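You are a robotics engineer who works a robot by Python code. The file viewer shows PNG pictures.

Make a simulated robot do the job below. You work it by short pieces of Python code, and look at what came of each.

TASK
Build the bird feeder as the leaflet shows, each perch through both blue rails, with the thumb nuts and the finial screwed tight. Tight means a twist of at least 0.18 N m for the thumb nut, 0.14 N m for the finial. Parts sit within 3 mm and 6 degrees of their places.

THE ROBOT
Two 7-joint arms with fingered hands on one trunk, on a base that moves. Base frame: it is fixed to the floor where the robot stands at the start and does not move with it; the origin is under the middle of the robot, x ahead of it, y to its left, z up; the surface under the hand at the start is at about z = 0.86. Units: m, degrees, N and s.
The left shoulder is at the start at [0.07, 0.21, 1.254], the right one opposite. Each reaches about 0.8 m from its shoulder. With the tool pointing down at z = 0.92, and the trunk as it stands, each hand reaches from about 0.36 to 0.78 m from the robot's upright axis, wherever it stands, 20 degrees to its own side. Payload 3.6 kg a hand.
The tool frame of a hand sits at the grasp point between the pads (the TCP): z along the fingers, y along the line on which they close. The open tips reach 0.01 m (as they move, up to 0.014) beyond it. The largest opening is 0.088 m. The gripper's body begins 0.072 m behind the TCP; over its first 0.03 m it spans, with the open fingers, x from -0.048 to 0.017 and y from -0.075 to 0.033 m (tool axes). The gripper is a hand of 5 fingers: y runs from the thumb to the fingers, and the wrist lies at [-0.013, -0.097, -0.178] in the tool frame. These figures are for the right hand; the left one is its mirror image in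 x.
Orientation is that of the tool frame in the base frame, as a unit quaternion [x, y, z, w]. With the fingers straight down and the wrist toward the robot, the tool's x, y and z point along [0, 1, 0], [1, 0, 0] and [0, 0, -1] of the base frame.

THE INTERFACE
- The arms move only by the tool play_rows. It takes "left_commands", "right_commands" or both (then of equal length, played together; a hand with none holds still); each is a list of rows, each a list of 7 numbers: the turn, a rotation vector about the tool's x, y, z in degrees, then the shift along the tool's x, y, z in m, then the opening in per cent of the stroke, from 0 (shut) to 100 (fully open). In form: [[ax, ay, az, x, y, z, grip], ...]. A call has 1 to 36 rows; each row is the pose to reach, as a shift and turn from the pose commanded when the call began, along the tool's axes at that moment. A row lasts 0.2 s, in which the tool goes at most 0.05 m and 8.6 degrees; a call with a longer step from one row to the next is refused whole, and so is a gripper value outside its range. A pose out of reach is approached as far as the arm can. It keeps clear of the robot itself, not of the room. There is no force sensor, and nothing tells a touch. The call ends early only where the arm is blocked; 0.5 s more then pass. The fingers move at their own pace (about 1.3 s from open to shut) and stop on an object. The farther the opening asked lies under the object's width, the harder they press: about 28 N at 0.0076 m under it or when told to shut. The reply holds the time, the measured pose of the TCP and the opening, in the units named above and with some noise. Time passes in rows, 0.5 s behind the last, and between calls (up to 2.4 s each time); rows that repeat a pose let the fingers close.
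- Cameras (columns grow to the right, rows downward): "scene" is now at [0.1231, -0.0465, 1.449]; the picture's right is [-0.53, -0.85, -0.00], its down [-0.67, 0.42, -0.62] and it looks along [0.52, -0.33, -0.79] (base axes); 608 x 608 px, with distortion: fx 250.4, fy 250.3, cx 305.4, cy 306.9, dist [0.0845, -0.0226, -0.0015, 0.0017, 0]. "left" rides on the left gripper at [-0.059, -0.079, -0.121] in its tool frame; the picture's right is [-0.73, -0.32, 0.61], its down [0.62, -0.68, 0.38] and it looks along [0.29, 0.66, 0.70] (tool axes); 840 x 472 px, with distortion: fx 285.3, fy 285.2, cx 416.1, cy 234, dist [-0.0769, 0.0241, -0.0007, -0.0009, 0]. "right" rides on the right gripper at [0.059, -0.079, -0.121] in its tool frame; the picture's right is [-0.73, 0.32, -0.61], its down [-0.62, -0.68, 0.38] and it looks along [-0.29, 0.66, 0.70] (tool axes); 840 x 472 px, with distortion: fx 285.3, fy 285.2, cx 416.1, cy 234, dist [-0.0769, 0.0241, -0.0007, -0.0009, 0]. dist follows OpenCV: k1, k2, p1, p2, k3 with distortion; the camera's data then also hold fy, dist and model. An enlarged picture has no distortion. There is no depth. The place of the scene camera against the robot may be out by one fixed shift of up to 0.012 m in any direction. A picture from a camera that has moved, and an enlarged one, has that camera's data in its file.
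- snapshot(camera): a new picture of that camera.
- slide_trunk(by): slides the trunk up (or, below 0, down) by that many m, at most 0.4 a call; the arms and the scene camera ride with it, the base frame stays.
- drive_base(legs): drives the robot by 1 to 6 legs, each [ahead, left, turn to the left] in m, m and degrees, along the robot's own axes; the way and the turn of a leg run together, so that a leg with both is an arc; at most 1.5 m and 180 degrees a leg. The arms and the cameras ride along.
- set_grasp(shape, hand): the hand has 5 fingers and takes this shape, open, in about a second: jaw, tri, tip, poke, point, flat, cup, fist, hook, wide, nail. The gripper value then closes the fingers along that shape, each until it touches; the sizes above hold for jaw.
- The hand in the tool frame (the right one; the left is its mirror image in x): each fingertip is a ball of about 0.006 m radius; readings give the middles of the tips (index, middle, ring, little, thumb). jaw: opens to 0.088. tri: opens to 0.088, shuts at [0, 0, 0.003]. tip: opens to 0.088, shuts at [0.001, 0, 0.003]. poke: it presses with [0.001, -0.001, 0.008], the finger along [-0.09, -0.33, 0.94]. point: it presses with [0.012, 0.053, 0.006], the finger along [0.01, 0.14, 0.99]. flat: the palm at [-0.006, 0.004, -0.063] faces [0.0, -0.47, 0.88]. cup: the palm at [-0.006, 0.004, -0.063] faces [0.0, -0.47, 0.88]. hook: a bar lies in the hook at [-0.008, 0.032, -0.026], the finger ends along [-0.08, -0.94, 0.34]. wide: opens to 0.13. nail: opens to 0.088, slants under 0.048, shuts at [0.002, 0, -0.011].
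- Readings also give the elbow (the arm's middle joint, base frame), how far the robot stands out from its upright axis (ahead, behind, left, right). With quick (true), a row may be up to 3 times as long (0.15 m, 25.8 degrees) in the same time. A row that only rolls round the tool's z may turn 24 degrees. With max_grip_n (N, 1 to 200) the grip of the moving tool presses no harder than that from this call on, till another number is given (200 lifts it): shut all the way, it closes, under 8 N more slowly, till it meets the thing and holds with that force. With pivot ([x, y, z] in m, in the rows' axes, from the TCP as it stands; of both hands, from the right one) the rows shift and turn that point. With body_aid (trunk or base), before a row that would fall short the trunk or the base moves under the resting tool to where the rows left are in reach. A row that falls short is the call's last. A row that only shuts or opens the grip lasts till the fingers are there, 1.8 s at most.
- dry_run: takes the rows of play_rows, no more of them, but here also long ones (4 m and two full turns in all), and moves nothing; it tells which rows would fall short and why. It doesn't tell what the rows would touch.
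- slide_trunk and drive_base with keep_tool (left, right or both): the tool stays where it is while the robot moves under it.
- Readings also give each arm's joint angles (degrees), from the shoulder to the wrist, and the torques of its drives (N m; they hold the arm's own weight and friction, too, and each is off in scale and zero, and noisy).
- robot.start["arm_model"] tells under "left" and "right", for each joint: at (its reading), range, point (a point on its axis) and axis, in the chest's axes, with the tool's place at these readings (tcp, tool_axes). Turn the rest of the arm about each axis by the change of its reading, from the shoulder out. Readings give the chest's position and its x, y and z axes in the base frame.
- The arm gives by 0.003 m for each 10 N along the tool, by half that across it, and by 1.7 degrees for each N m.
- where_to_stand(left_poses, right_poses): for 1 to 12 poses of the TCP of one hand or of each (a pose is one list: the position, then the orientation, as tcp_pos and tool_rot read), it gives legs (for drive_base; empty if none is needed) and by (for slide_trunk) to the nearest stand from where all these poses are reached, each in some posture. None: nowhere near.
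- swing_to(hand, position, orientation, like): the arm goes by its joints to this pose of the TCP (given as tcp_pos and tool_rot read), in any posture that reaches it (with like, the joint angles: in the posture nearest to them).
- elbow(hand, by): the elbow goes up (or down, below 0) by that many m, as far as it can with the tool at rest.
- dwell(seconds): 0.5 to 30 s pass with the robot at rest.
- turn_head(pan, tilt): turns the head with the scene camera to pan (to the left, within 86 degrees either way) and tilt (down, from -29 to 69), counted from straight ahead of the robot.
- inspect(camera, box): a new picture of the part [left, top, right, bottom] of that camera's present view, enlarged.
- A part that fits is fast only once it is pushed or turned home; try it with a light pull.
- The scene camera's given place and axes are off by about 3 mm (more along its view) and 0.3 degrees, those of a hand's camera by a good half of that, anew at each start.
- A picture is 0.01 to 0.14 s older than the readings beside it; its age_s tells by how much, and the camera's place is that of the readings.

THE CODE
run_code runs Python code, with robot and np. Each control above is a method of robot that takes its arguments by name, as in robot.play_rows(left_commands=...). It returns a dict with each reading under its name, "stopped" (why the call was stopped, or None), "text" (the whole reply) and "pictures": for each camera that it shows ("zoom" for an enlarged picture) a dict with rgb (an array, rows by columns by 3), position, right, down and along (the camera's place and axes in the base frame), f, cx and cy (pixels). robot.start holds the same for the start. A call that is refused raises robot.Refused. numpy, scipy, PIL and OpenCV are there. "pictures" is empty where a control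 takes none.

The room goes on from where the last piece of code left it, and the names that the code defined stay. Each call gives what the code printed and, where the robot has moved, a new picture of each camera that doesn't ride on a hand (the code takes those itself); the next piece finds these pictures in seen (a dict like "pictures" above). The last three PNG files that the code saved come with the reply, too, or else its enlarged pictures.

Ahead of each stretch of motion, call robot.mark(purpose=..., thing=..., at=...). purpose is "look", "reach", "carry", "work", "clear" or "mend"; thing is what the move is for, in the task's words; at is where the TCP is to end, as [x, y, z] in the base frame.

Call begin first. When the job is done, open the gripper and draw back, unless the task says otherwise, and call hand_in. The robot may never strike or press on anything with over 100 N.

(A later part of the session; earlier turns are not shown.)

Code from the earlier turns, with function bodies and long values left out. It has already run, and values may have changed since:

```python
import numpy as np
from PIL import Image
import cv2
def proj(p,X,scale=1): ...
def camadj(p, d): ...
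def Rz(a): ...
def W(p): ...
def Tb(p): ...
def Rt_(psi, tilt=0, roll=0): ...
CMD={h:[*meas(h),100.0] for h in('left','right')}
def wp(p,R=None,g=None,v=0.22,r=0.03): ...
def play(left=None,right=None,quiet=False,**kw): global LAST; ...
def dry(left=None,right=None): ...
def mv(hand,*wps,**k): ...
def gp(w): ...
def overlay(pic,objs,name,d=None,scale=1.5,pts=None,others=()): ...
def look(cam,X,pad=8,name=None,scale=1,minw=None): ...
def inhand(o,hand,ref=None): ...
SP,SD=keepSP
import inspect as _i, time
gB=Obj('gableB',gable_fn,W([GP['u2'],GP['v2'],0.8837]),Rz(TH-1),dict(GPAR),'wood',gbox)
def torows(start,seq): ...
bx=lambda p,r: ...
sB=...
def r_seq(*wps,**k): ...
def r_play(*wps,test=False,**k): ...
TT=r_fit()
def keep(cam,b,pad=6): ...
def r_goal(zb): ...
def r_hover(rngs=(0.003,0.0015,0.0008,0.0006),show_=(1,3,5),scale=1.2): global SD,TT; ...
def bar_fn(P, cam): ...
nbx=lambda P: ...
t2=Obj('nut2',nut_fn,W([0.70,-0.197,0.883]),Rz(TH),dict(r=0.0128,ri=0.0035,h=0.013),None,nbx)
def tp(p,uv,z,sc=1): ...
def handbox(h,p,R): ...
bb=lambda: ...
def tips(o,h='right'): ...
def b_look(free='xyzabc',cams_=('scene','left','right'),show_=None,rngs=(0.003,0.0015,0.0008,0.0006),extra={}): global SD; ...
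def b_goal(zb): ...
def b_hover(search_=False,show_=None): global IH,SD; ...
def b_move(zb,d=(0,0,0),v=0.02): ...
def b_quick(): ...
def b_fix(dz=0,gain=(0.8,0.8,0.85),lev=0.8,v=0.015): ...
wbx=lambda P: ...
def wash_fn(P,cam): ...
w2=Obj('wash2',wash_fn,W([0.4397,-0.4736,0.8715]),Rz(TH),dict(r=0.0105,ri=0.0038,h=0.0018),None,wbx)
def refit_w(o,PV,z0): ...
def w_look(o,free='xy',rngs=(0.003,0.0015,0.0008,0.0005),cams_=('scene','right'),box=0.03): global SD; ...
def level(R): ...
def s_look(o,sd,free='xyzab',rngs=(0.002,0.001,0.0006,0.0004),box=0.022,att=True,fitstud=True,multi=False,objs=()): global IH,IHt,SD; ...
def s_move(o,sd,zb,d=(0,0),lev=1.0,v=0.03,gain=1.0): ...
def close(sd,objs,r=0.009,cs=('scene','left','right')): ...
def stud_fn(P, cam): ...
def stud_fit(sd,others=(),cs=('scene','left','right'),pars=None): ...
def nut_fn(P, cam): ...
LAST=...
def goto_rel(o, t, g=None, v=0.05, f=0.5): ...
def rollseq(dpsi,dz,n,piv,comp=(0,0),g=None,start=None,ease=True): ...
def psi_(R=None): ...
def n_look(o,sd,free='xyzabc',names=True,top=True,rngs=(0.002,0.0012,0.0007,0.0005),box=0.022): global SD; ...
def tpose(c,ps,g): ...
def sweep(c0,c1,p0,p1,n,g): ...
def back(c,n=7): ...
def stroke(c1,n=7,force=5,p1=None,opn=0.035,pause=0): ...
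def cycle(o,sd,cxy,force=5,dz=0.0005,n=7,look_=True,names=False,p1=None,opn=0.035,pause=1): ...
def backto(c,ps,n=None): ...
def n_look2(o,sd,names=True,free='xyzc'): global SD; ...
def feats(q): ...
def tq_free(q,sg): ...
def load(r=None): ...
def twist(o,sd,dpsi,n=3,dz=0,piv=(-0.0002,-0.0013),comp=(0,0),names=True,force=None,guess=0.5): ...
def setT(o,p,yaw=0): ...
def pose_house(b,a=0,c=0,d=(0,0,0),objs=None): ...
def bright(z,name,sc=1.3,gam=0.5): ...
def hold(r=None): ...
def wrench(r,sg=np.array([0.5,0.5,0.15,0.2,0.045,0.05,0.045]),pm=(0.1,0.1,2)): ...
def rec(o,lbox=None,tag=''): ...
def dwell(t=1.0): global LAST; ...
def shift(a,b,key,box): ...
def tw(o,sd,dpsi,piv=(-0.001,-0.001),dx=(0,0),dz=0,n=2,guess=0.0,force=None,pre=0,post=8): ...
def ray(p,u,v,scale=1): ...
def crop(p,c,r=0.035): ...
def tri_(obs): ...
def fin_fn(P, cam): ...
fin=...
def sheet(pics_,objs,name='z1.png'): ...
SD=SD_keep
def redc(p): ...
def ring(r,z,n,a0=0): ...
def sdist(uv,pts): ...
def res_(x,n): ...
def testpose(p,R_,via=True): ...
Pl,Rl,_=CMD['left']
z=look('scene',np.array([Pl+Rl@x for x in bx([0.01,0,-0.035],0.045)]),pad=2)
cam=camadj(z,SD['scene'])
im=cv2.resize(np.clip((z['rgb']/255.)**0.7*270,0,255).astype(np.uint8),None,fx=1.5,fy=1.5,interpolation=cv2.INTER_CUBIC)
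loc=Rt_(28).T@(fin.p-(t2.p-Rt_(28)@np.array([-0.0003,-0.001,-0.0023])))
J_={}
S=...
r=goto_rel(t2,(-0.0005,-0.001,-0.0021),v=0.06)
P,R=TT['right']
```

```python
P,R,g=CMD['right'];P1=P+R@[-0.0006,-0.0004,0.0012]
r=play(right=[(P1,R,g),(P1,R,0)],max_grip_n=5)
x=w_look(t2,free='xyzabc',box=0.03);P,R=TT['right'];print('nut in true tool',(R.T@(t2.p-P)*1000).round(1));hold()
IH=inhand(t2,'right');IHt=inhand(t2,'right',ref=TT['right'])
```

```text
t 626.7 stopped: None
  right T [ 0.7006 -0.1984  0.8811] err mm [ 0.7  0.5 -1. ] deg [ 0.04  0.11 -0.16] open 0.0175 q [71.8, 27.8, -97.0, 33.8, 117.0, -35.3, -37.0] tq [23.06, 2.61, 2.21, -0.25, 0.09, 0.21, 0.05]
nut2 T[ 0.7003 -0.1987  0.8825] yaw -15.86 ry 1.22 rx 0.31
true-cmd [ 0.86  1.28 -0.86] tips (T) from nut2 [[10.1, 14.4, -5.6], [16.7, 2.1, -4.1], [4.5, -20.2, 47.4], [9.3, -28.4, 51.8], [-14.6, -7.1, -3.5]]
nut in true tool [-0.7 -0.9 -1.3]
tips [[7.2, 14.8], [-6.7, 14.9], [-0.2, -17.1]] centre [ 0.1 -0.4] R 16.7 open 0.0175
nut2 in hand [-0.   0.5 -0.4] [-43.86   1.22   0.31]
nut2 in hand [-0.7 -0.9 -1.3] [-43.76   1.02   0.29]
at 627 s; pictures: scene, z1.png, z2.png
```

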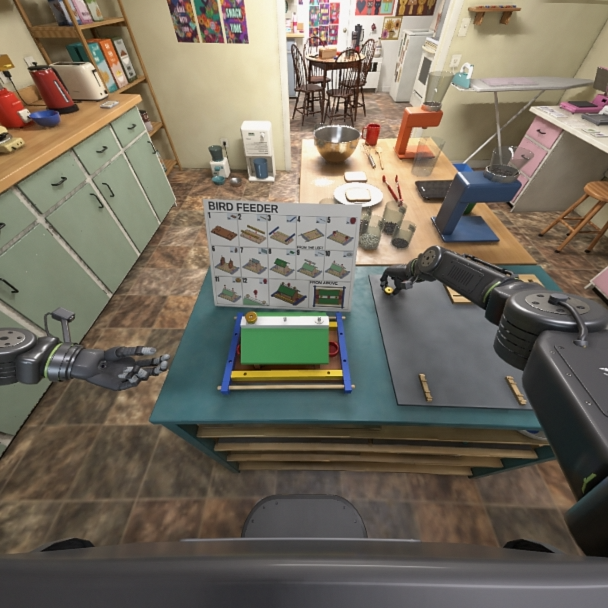

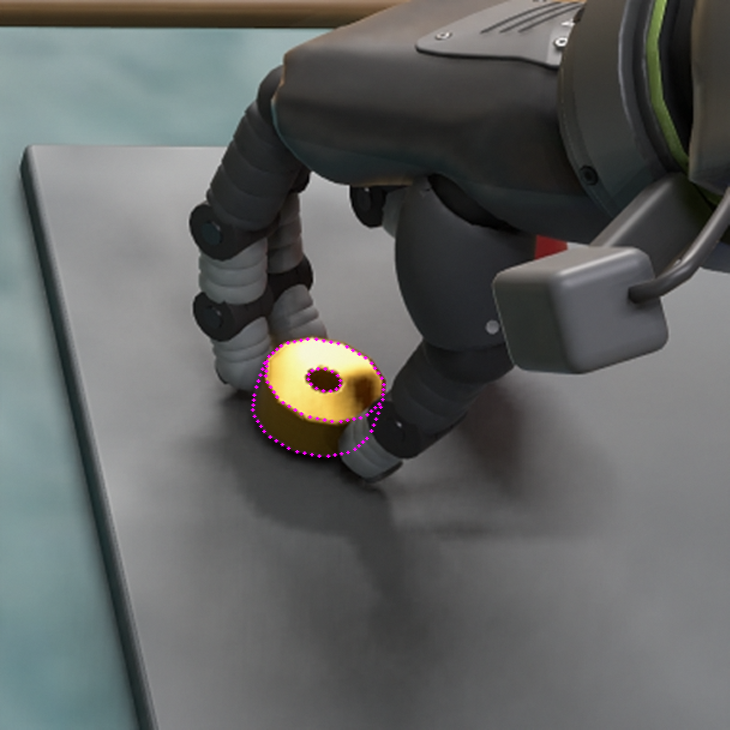

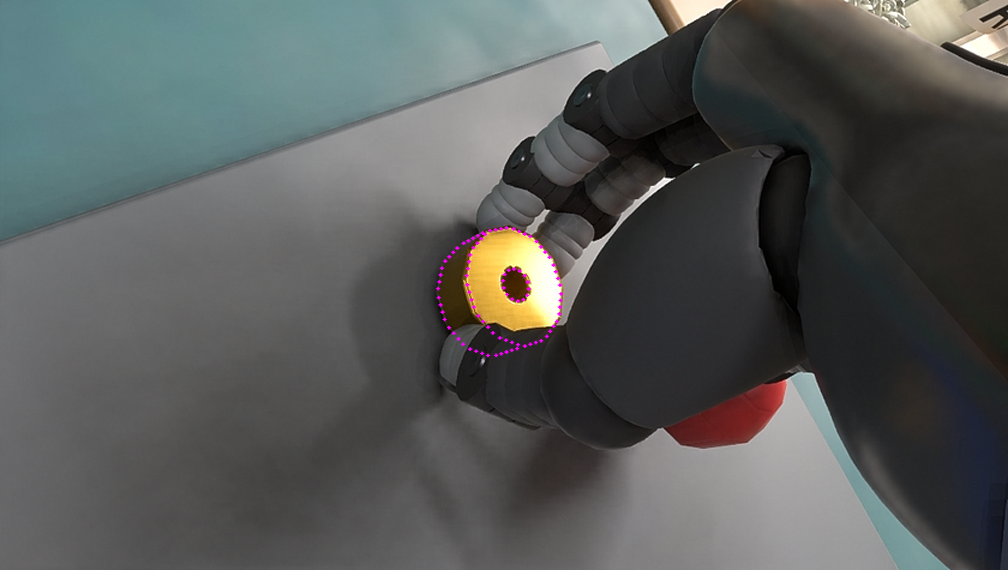

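```python
P,R,g=CMD['right'];sB.p=W([0.4828,0.0377,1.0279]);R1=Rt_(126)
Pend=sB.p+[0,0,0.0139+0.007]-R1@IHt[0]
s=mv('right',wp(P+[0,0,0.045],R,0,v=0.1,r=0.02),wp(W([0.60,-0.19,1.03]),Rt_(52),v=0.2,r=0.05),wp(W([0.50,-0.09,1.075]),Rt_(95),v=0.2,r=0.05),wp(Pend+[0,0,0.016],Rt_(124),v=0.16,r=0.012),wp(Pend,R1,v=0.06))
for p,R_,g_ in s:
    hb=handbox('right',p,R_);print(Tb(p).round(3),round(psi_(R_)),'leaf clr',np.hypot(np.maximum(0.627-hb[:,0],0),np.maximum(-0.074-hb[:,1],0)).min().round(3))
r=dry(right=s)
if 'every row' in r['text']:
    robot.mark(purpose="carry",thing="second thumb nut",at=Pend.tolist())
    r=play(right=s,max_grip_n=5)
    e=s_look(t2,sB,free='xyzabc',multi=True)
```

```text
[ 0.7   -0.199  0.894] 28 leaf clr 0.086
[ 0.699 -0.199  0.914] 28 leaf clr 0.086
[ 0.692 -0.198  0.934] 30 leaf clr 0.085
[ 0.668 -0.196  0.96 ] 36 leaf clr 0.08
[ 0.64  -0.194  0.988] 42 leaf clr 0.075
[ 0.612 -0.188  1.015] 49 leaf clr 0.067
[ 0.59  -0.176  1.032] 56 leaf clr 0.061
[ 0.572 -0.162  1.042] 64 leaf clr 0.066
[ 0.554 -0.144  1.051] 72 leaf clr 0.045
[ 0.536 -0.126  1.059] 79 leaf clr 0.039
[ 0.52  -0.108  1.066] 87 leaf clr 0.057
[ 0.507 -0.087  1.07 ] 95 leaf clr 0.076
[ 0.496 -0.058  1.072] 102 leaf clr 0.077
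[ 0.491 -0.027  1.069] 109 leaf clr 0.074
[0.487 0.004 1.067] 116 leaf clr 0.075
[0.483 0.03  1.064] 122 leaf clr 0.077
[0.482 0.037 1.056] 125 leaf clr 0.077
[0.482 0.038 1.047] 126 leaf clr 0.077
every row is in reach
right fingertips at the last pose, as now bent (base frame): [[0.457, -0.108, 1.043], [0.47, -0.104, 1.044], [0.49, -0.12, 1.096], [0.498, -0.117, 1.101], [0.473, -0.137, 1.044]]
t 631.8 stopped: None
  right T [0.4815 0.037  1.0471] err mm [-0.2 -1.  -0.4] deg [ 0.   -0.26  0.17] open 0.0163 q [90.1, 28.8, -96.2, 85.2, 126.6, -73.0, -77.7] tq [20.56, 0.54, 4.54, -0.09, 0.29, 0.02, 0.03]
nut2 T[0.4808 0.0353 1.0498] yaw 78.80 ry 0.72 rx -2.75 scores [144, 146, 144, 142, 145]
nut2 T[0.4807 0.0353 1.0498] yaw 80.84 ry -0.26 rx -2.62
nut2 in hand [ 2.4 -1.7 -2.3] [-45.16  -0.26  -2.62]
ERR bottom centre - stud tip [-1.43 -2.48  8.  ] tilt 2.6 true-cmd [-1.49 -1.04  0.08]
at 632 s; pictures: scene, z1.png, z2.png, z3.png
```

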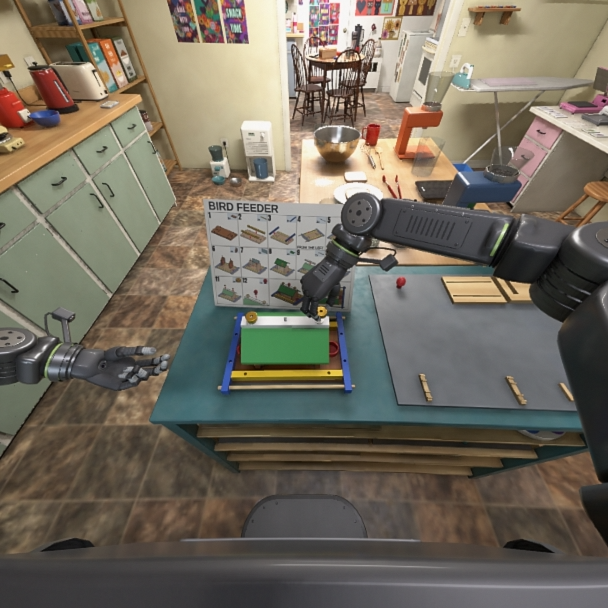

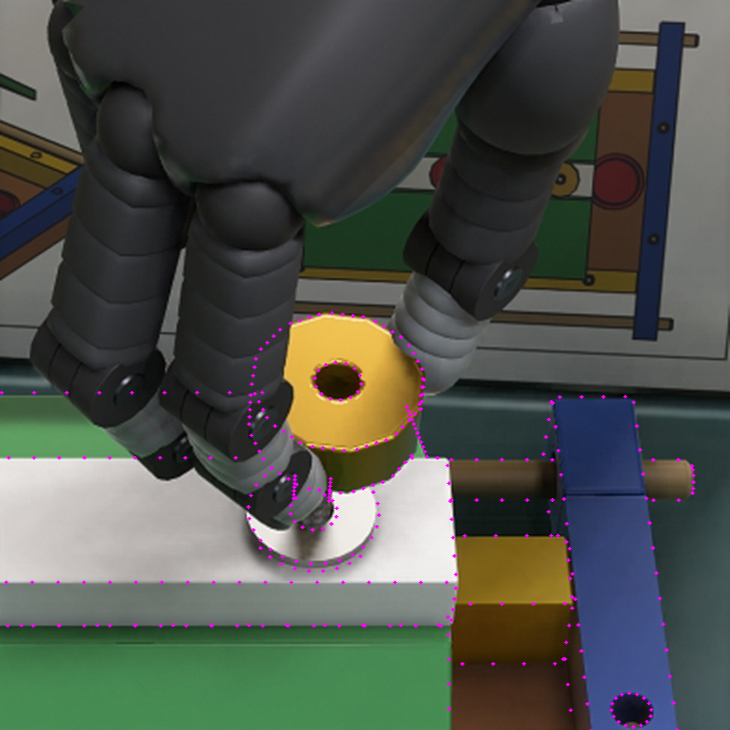

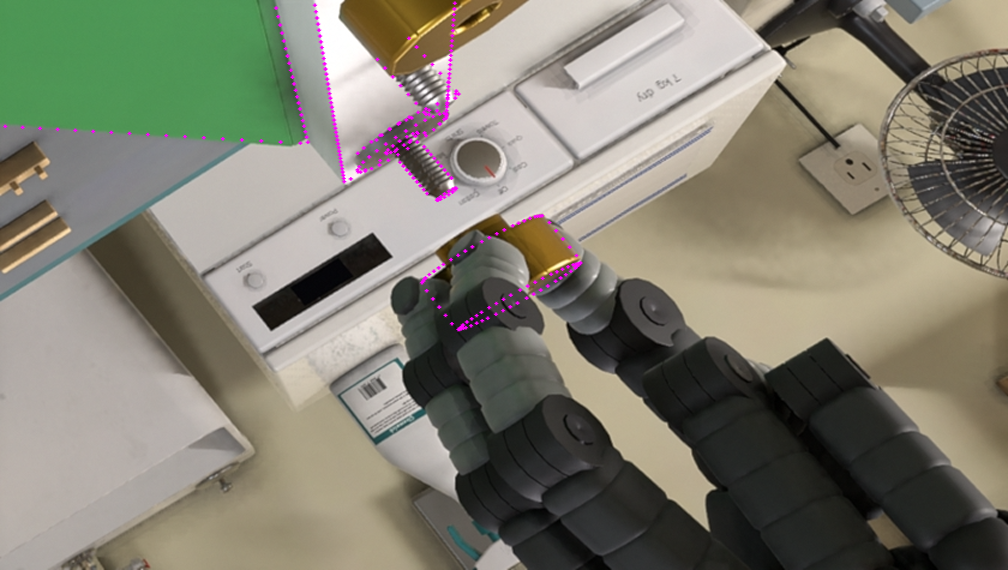

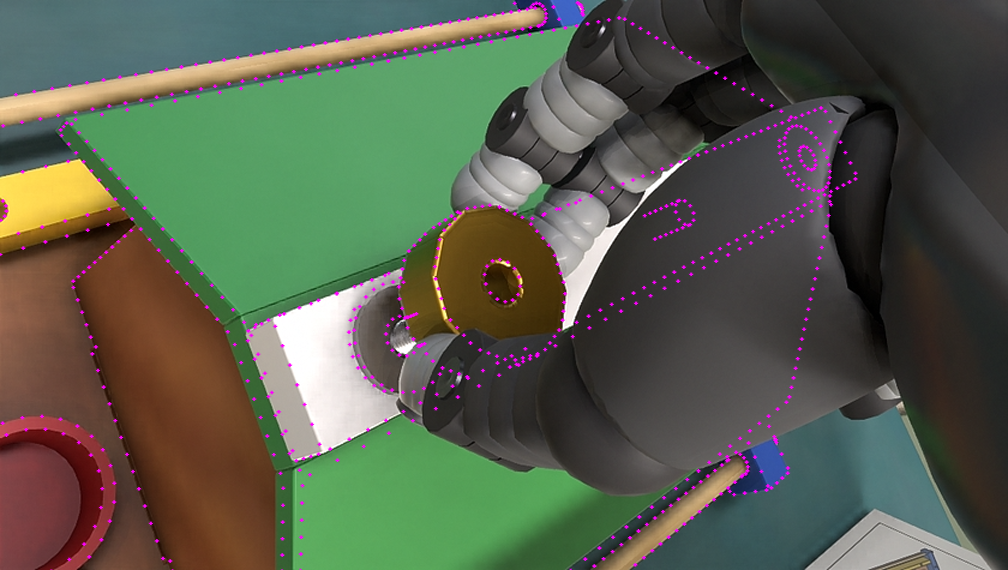

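```python
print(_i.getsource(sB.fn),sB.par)
sB.p=W([0.4832,0.0377,1.0279])
for o in (gB,): print(o)
CL=close(sB,[sB,t2],r=0.012)
```

```text
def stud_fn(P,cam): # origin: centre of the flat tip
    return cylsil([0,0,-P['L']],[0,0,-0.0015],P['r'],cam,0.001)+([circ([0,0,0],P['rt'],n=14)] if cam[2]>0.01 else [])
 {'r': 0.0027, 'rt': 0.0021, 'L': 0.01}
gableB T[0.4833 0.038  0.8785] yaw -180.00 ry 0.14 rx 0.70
at 632 s; pictures: z1.png, z2.png, z3.png
```

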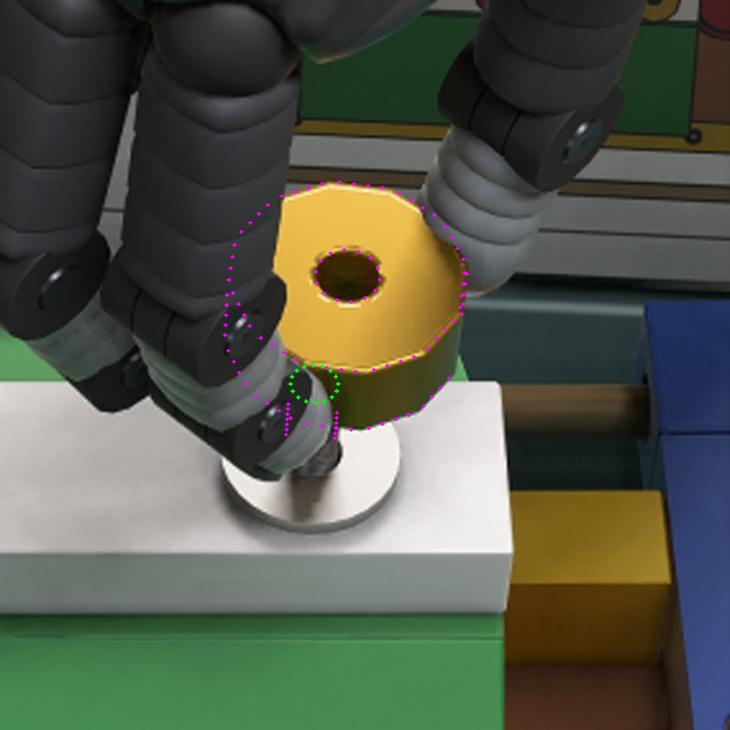

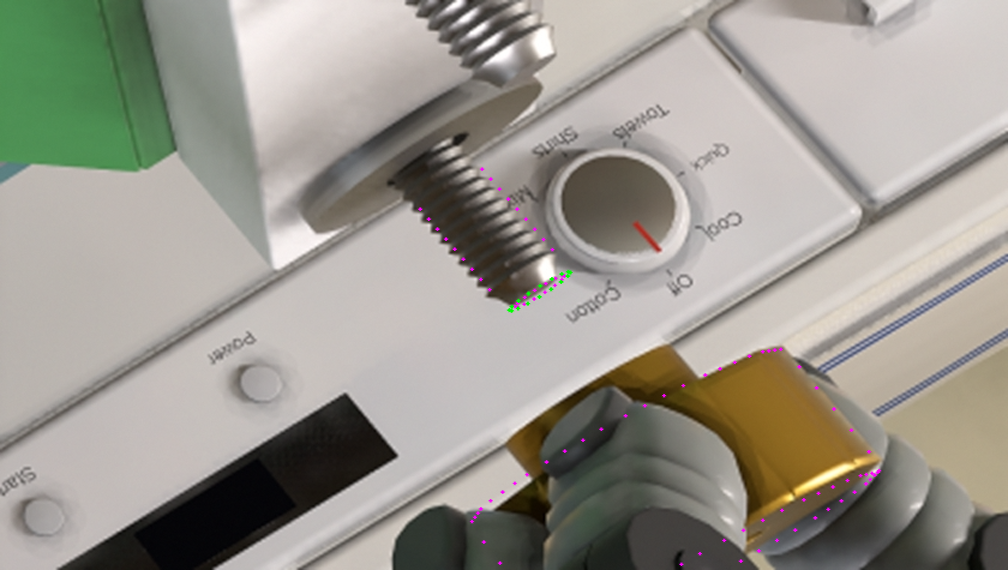

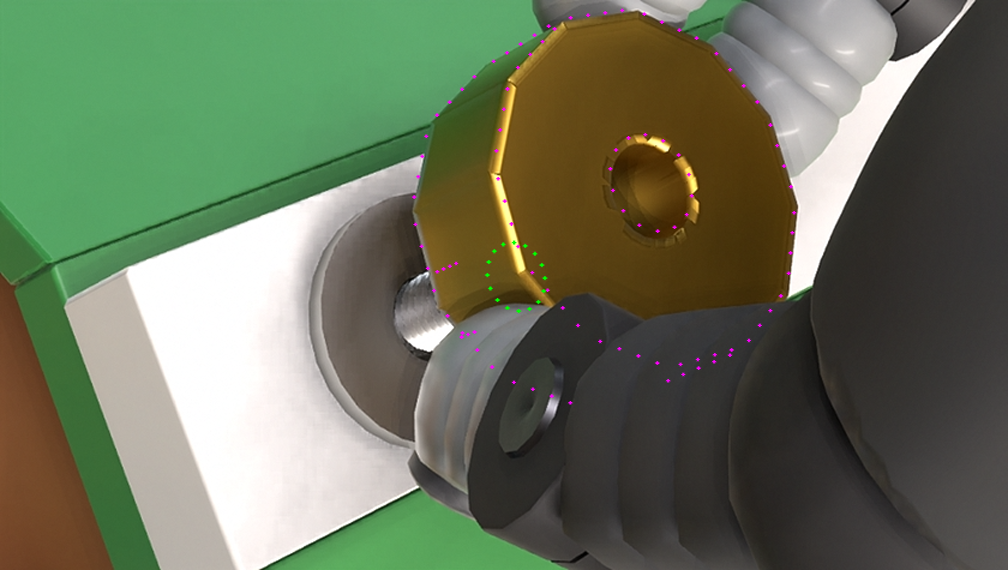

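```python
sB.p=W([0.4832,0.0377,1.0279]);setT(w2,[0.4828,0.0378,1.0155])
s_move(t2,sB,0.002);e=s_look(t2,sB,free='xyzabc');CL=close(sB,[sB,t2],r=0.012)
```

```text
2 rows None
nut2 T[0.4836 0.0386 1.0442] yaw 85.02 ry -0.51 rx 1.54
nut2 in hand [ 1.5 -1.2 -2.7] [-40.96  -0.58  -1.1 ]
ERR bottom centre - stud tip [0.09 1.08 2.38] tilt 1.6 true-cmd [-1.47 -0.48  0.82]
at 633 s; pictures: scene, z1.png, z2.png, z3.png
```

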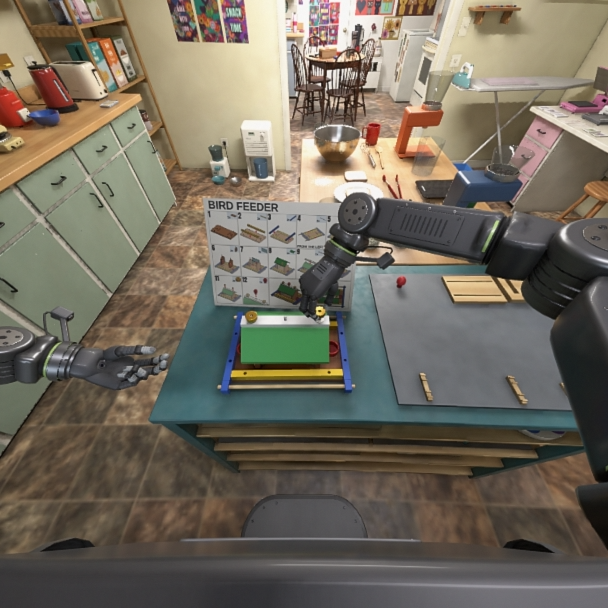

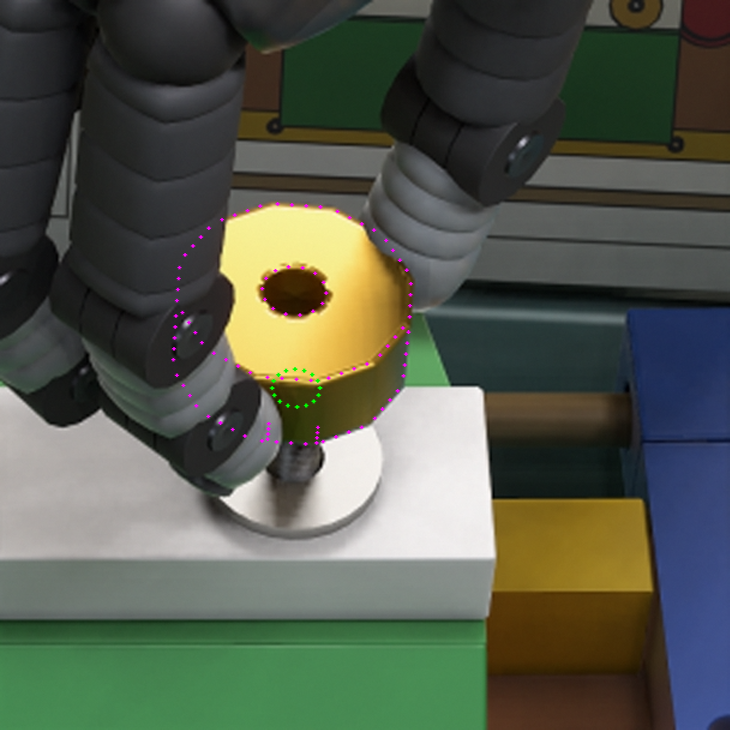

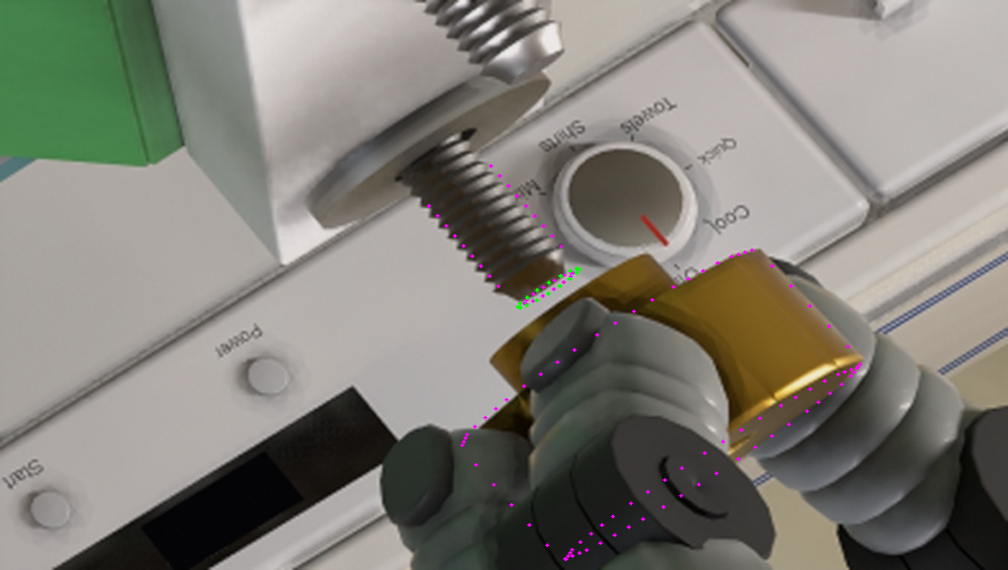

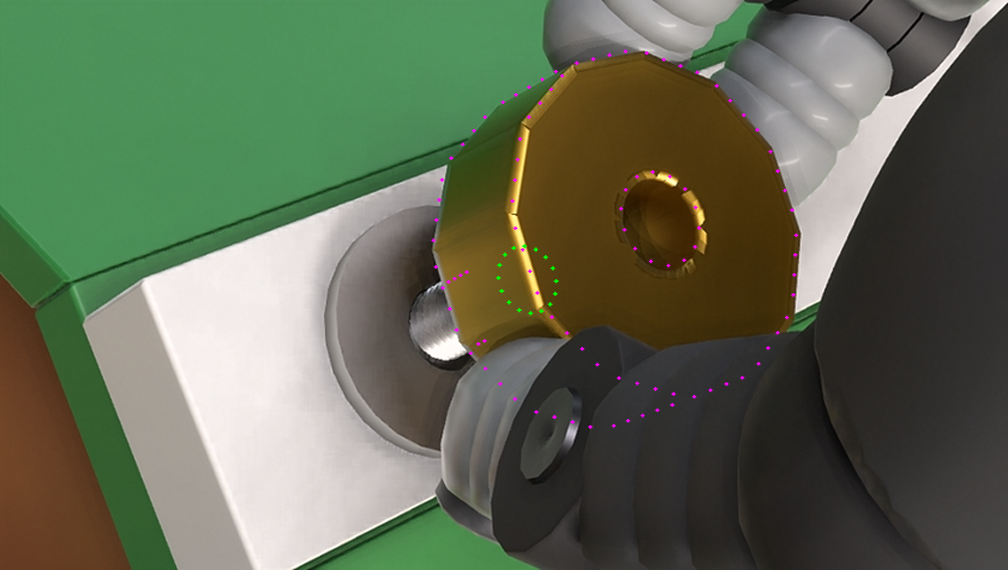

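```python
sB.p=W([0.4831,0.0375,1.0279])
s_move(t2,sB,-0.0002,lev=0.5,v=0.02);e=s_look(t2,sB,free='xyzabc');CL=close(sB,[sB,t2],r=0.012);print(wrench(LAST)[0].round(2))
```

```text
2 rows None
nut2 T[0.4834 0.0378 1.0416] yaw 83.89 ry 0.83 rx 1.67
nut2 in hand [ 1.1 -0.9 -2.7] [-42.13   0.47  -0.19]
ERR bottom centre - stud tip [-0.15  0.17 -0.2 ] tilt 1.9 true-cmd [-1.54  0.14  0.47]
[ 0.3   0.18 -0.09  0.03 -0.05  0.02]
at 633 s; pictures: scene, z1.png, z2.png, z3.png
```

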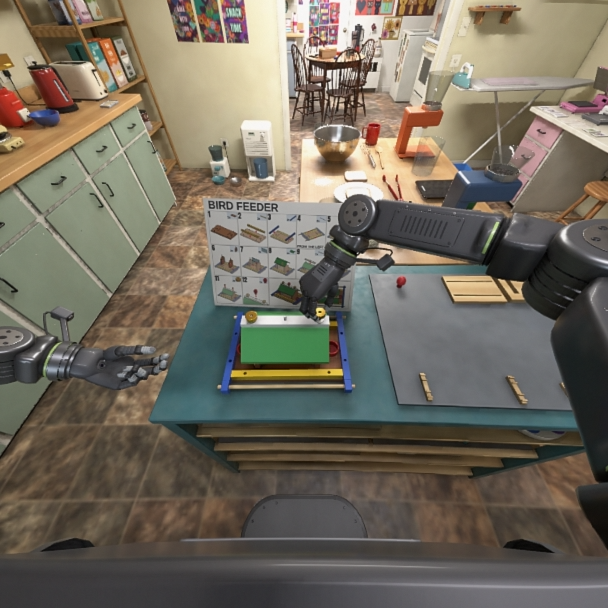

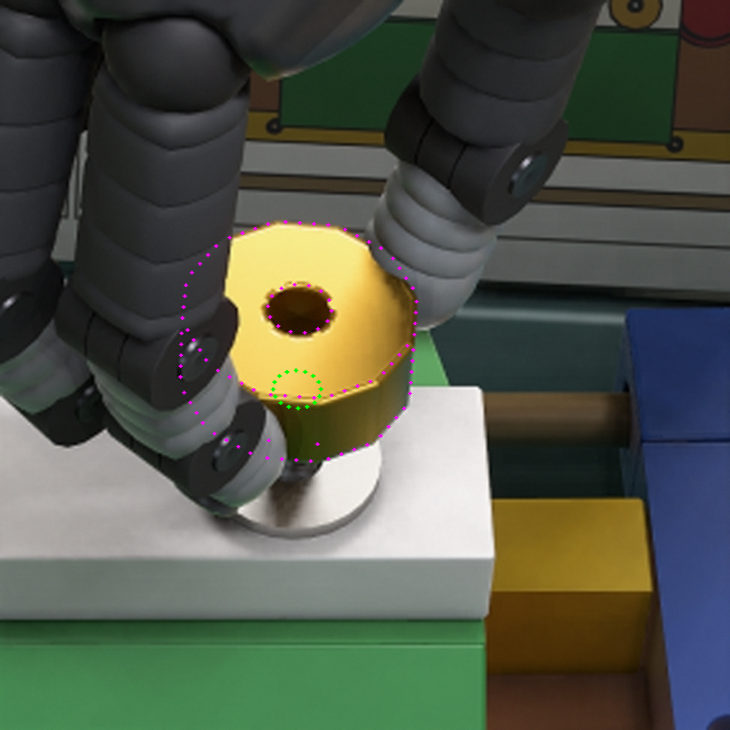

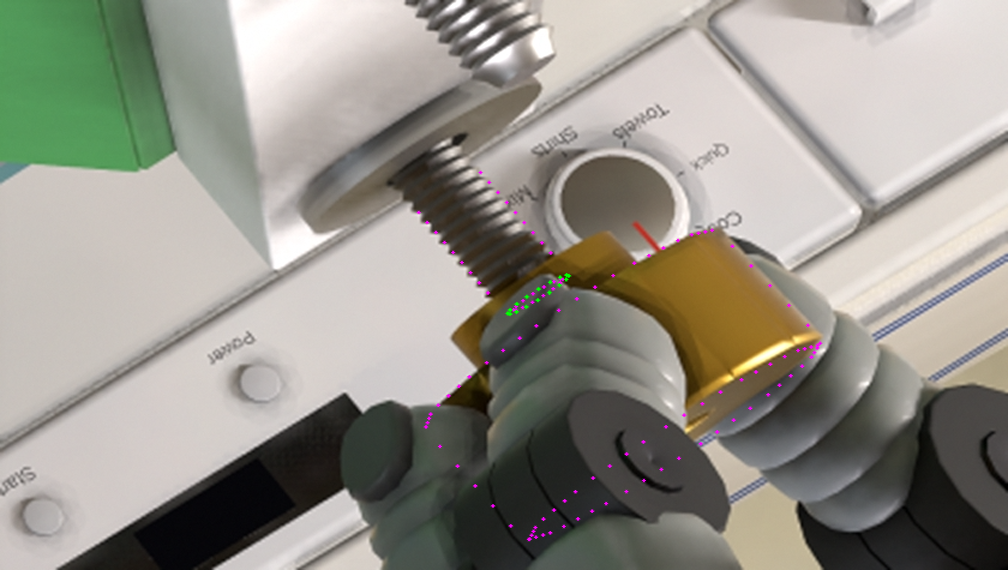

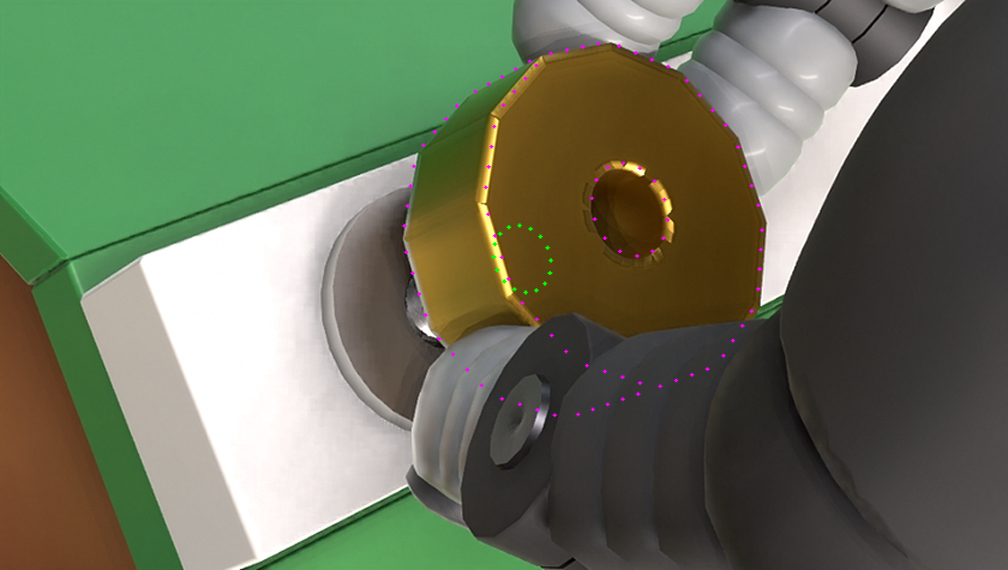

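```python
s_move(t2,sB,-0.0072,lev=1.0,v=0.015);e=s_look(t2,sB,free='xyzabc');print(wrench(LAST)[0].round(2), np.degrees(np.arccos(-CMD['right'][1][2,2])))
```

```text
3 rows None
nut2 T[0.4827 0.0377 1.0338] yaw 84.42 ry 0.29 rx -1.08
nut2 in hand [ 1.3 -0.5 -1.9] [-41.59   0.76  -1.26]
ERR bottom centre - stud tip [-0.12  0.12 -8.  ] tilt 1.1 true-cmd [-1.68  0.14 -0.08]
[-0.4  -0.06  0.06  0.02 -0.05  0.01] 0.5071781309964547
at 634 s; pictures: scene, z1.png, z2.png, z3.png
```

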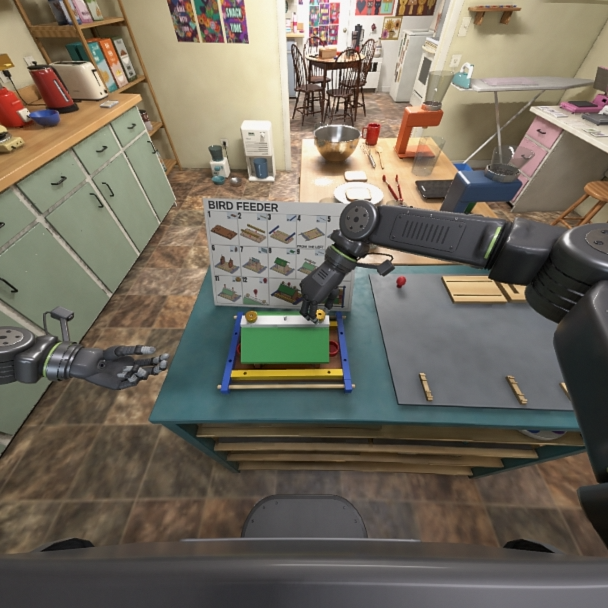

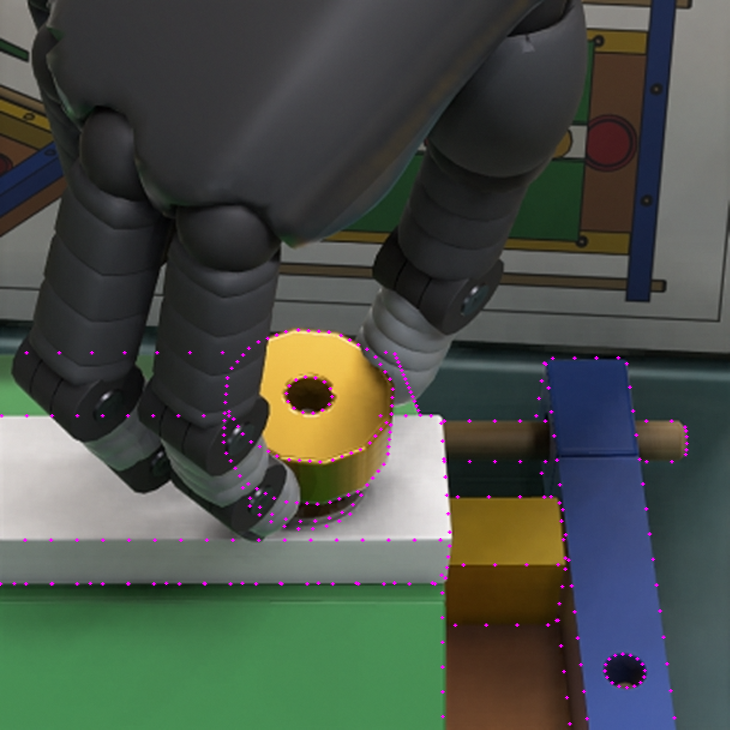

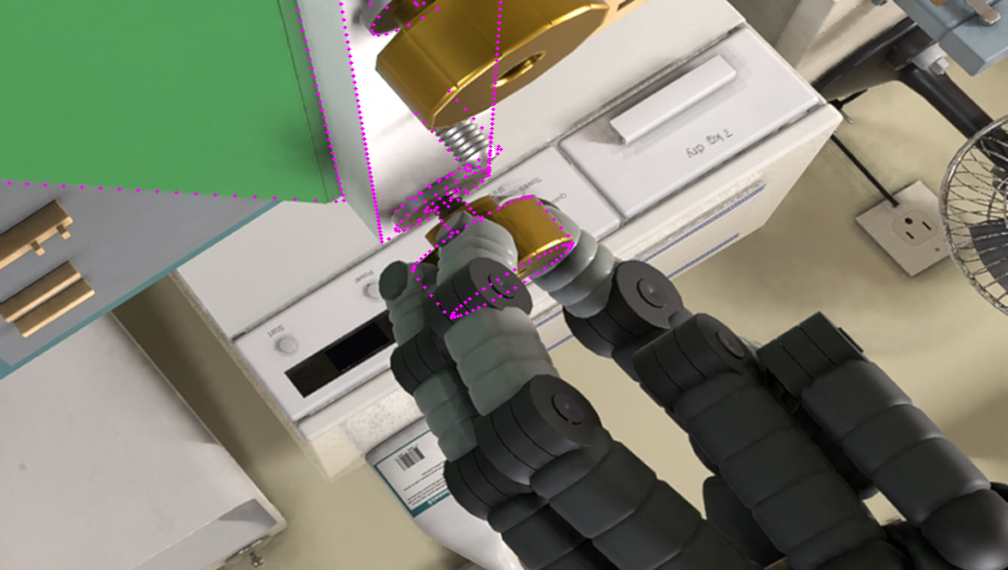

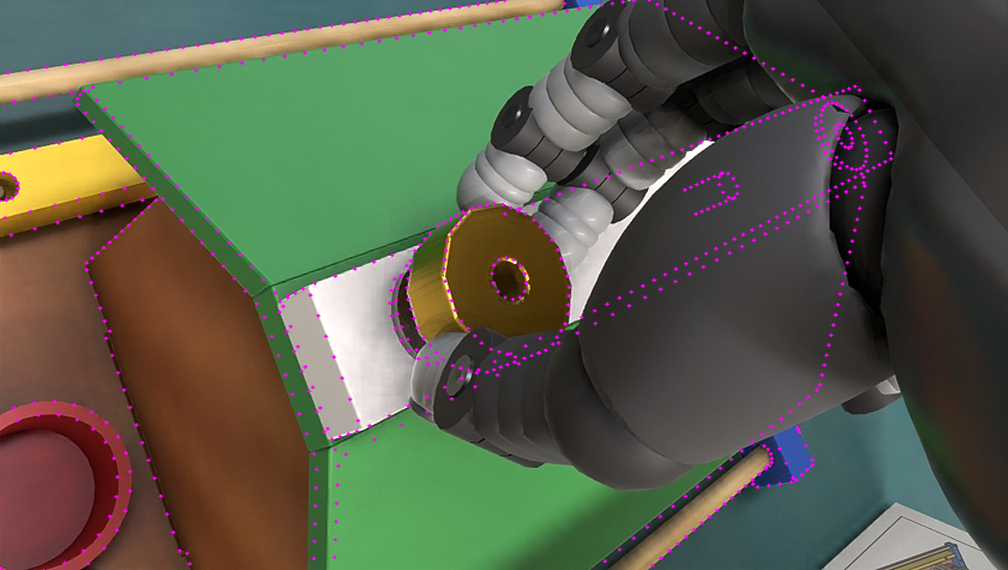

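```python
print(IHt[0]*1000,[l for l in LAST['text'].split('\n') if 'allow' in l])
c=t2.p.copy()
for lo in(-25,-35,-45,-55):
    s=rollseq(lo-126,-0.0015,11,(IHt[0][0],IHt[0][1]),comp=(-0.0018,0),g=0);r=robot.dry_run(right_commands=torows(CMD['right'],s));print(lo,r['text'].split('\n')[0][:200])
for hi in(135,142,150):
    s=rollseq(hi-126,0,3,(0,0),g=0);r=robot.dry_run(right_commands=torows(CMD['right'],s));print(hi,r['text'].split('\n')[0][:200])
```

```text
[ 0.0487 -1.5987 -1.9765] ["right joints allow a turn about the tool's z of: [60.0, -30.0]"]
-25 every row is in reach
-35 every row is in reach
-45 every row is in reach
-55 every row is in reach
135 every row is in reach
142 every row is in reach
150 every row is in reach
at 634 s; pictures: scene
```

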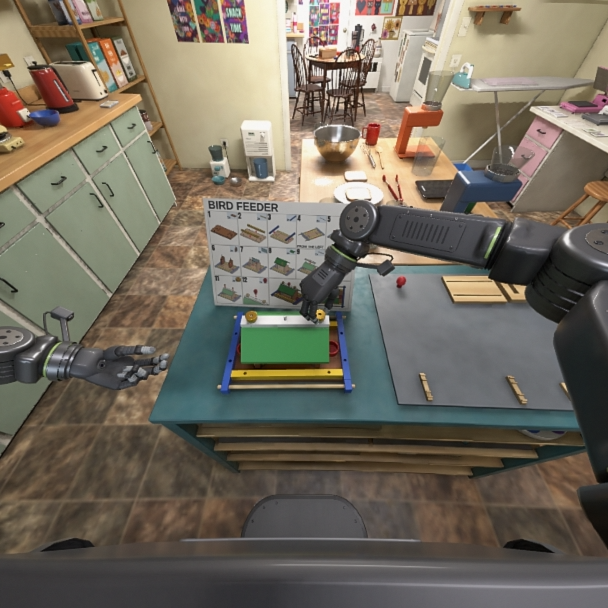

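```python
robot.mark(purpose="work",thing="second thumb nut (screw it down)",at=(CMD['right'][0]-[0,0,0.0045]).tolist())
s=rollseq(-166,-0.0014,12,(0.0,-0.0016),comp=(-0.0018,0),g=0)
r=play(right=s,max_grip_n=5);t2.R=Rz(-166)@t2.R;t2.p[2]-=0.0005;n_look2(t2,sB,free='xyzabc');print(wrench(LAST)[0].round(2));hold()
```

```text
t 637.4 stopped: None
  right T [0.4854 0.0364 1.0316] err mm [ 1.6 -0.2  1.1] deg [ 0.1  -0.26  0.38] open 0.0161 q [118.1, 5.0, -128.2, 109.5, 80.3, -76.6, 140.7] tq [17.96, 1.85, 2.51, -1.59, -0.01, -0.44, -0.02]
nut2 T[0.4831 0.0367 1.0332] yaw -79.43 ry -0.53 rx 1.56 | in true tool [-0.1 -1.8 -2. ] true-cmd [ 0.6 -0.9  0.7] psi -40.0
   bar T[0.484  0.1131 1.0132] yaw 0.28 ry 0.13 rx 0.01 | roof T[0.4857 0.1135 1.0019] yaw 0.11 ry 1.63 rx -0.16 | gableA T[0.4836 0.1877 0.8785] yaw -0.30 ry 0.09 rx 0.36 | gableB T[0.4834 0.0383 0.8785] yaw -180.00 ry -0.14 rx 0.77
nut2 T[0.4831 0.0367 1.0331] yaw -79.58 ry -1.09 rx 1.50 scores [165, 156, 164, 165, 156]
[-1.11 -0.06 -0.05  0.01 -0.04  0.04]
tips [[8.6, 13.3], [-6.7, 14.5], [-0.8, -17.0]] centre [-0.2 -0.6] R 16.4 open 0.0161
at 637 s; pictures: scene, z1.png, z2.png, z3.png
```

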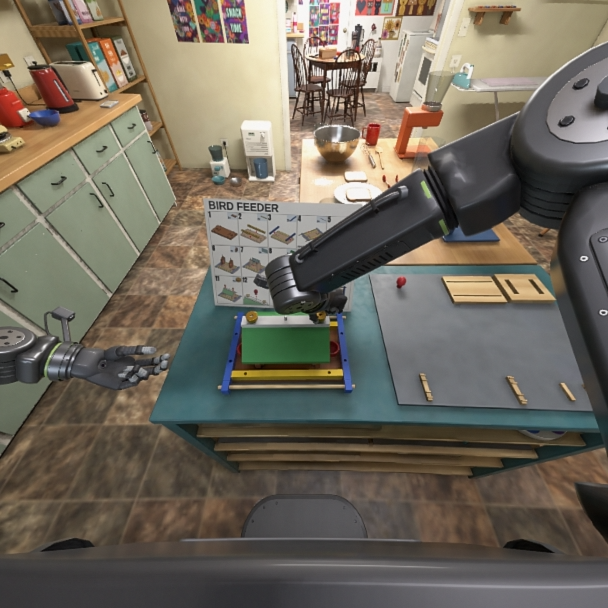

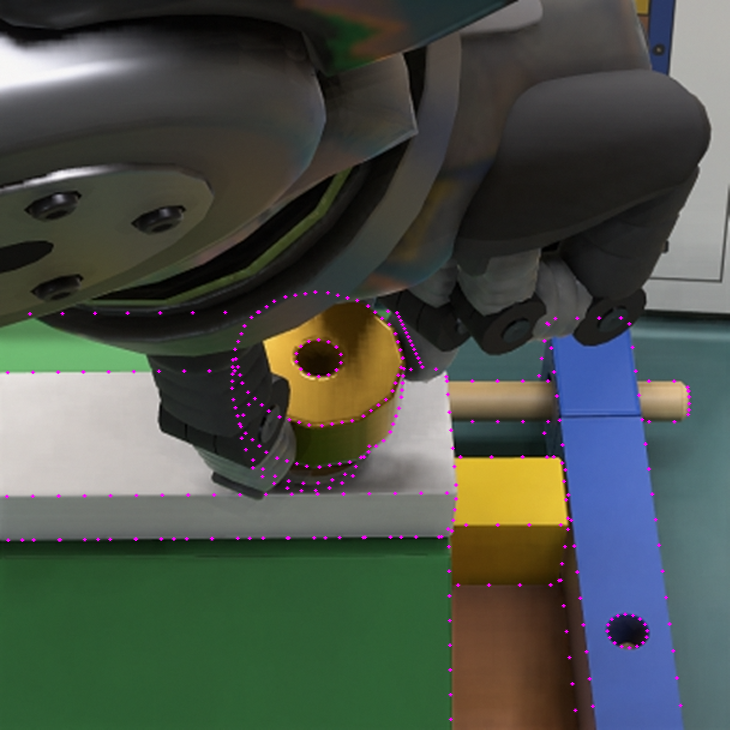

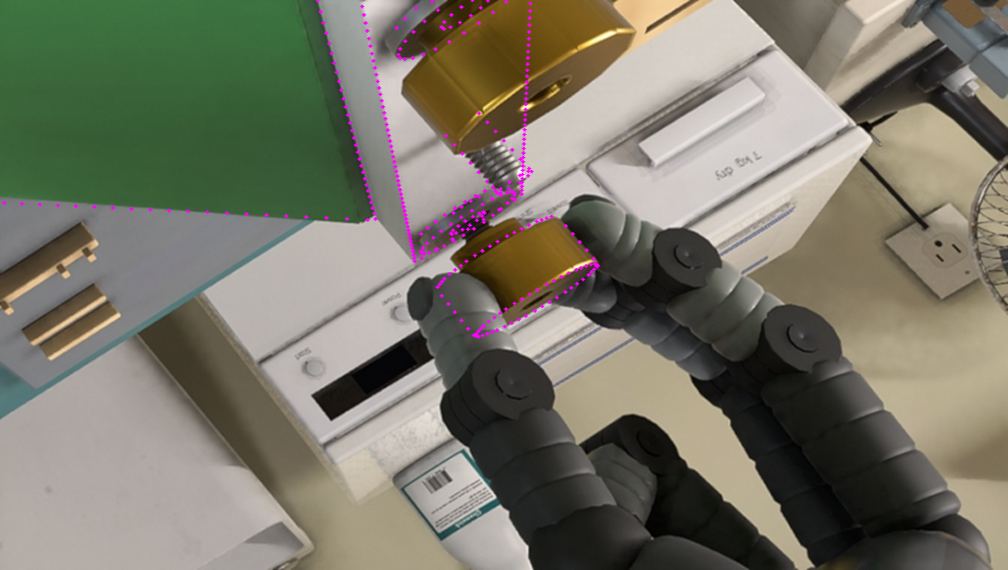

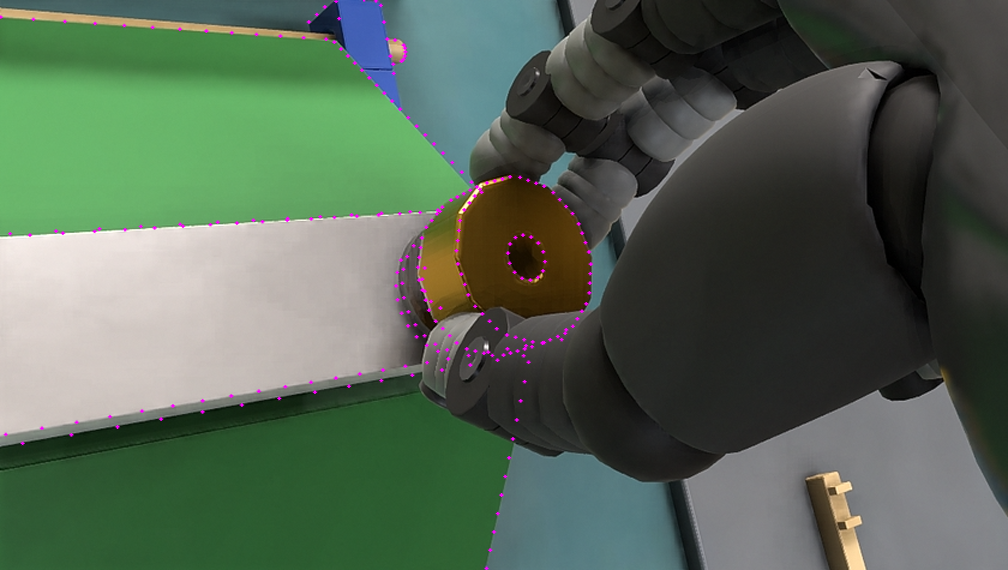

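```python
PSI=[140,-40];OFF={'hi':np.array([-0.0017,-0.0004,-0.0004]),'lo':np.array([0.0006,-0.0008,0.0002])};PIV=np.array([-0.0003,-0.0012,-0.0026])
t2.R=level(t2.R);cB=(0.4831,0.0374)
P,R,g=CMD['right'];op=[(P,R,gp(0.035))];old=CMD['right'];CMD['right']=list(op[-1]);sb=back(W([cB[0],cB[1],t2.p[2]]),n=9);CMD['right']=old
r=dry(right=op+sb)
if 'every row' in r['text']:
    r=play(right=op+sb,max_grip_n=5);n_look2(t2,sB,free='xyzc')
```

```text
every row is in reach
right fingertips at the last pose, as now bent (base frame): [[0.456, -0.113, 1.026], [0.469, -0.105, 1.026], [0.49, -0.113, 1.083], [0.5, -0.11, 1.088], [0.479, -0.135, 1.027]]
t 641.3 stopped: None
  right T [0.4849 0.0384 1.03  ] err mm [ 1.3  0.1 -0.9] deg [-0.04  0.25  0.35] open 0.0334 q [94.2, 22.2, -106.0, 77.2, 135.3, -77.8, -95.7] tq [21.78, -0.41, 3.87, -0.69, 0.29, -0.14, -0.02]
nut2 T[0.4832 0.0368 1.0332] yaw -79.15 ry 0.00 rx 0.00 | in true tool [ 0.2 -2.  -2.4] true-cmd [-1.9 -0.1 -0.2] psi 140.0
   bar T[0.4841 0.1131 1.0132] yaw 0.23 ry -0.04 rx -0.06 | roof T[0.4857 0.1132 1.0018] yaw 0.08 ry 1.91 rx -0.02 | gableA T[0.4837 0.1877 0.8785] yaw -0.30 ry 0.00 rx 0.26 | gableB T[0.4835 0.0384 0.8785] yaw -179.99 ry 0.04 rx -0.31
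nut2 T[0.4832 0.0368 1.0332] yaw -74.31 ry 0.00 rx 0.00 scores [185, 184, 183, 185, 181]
at 641 s; pictures: scene, z1.png, z2.png, z3.png
```

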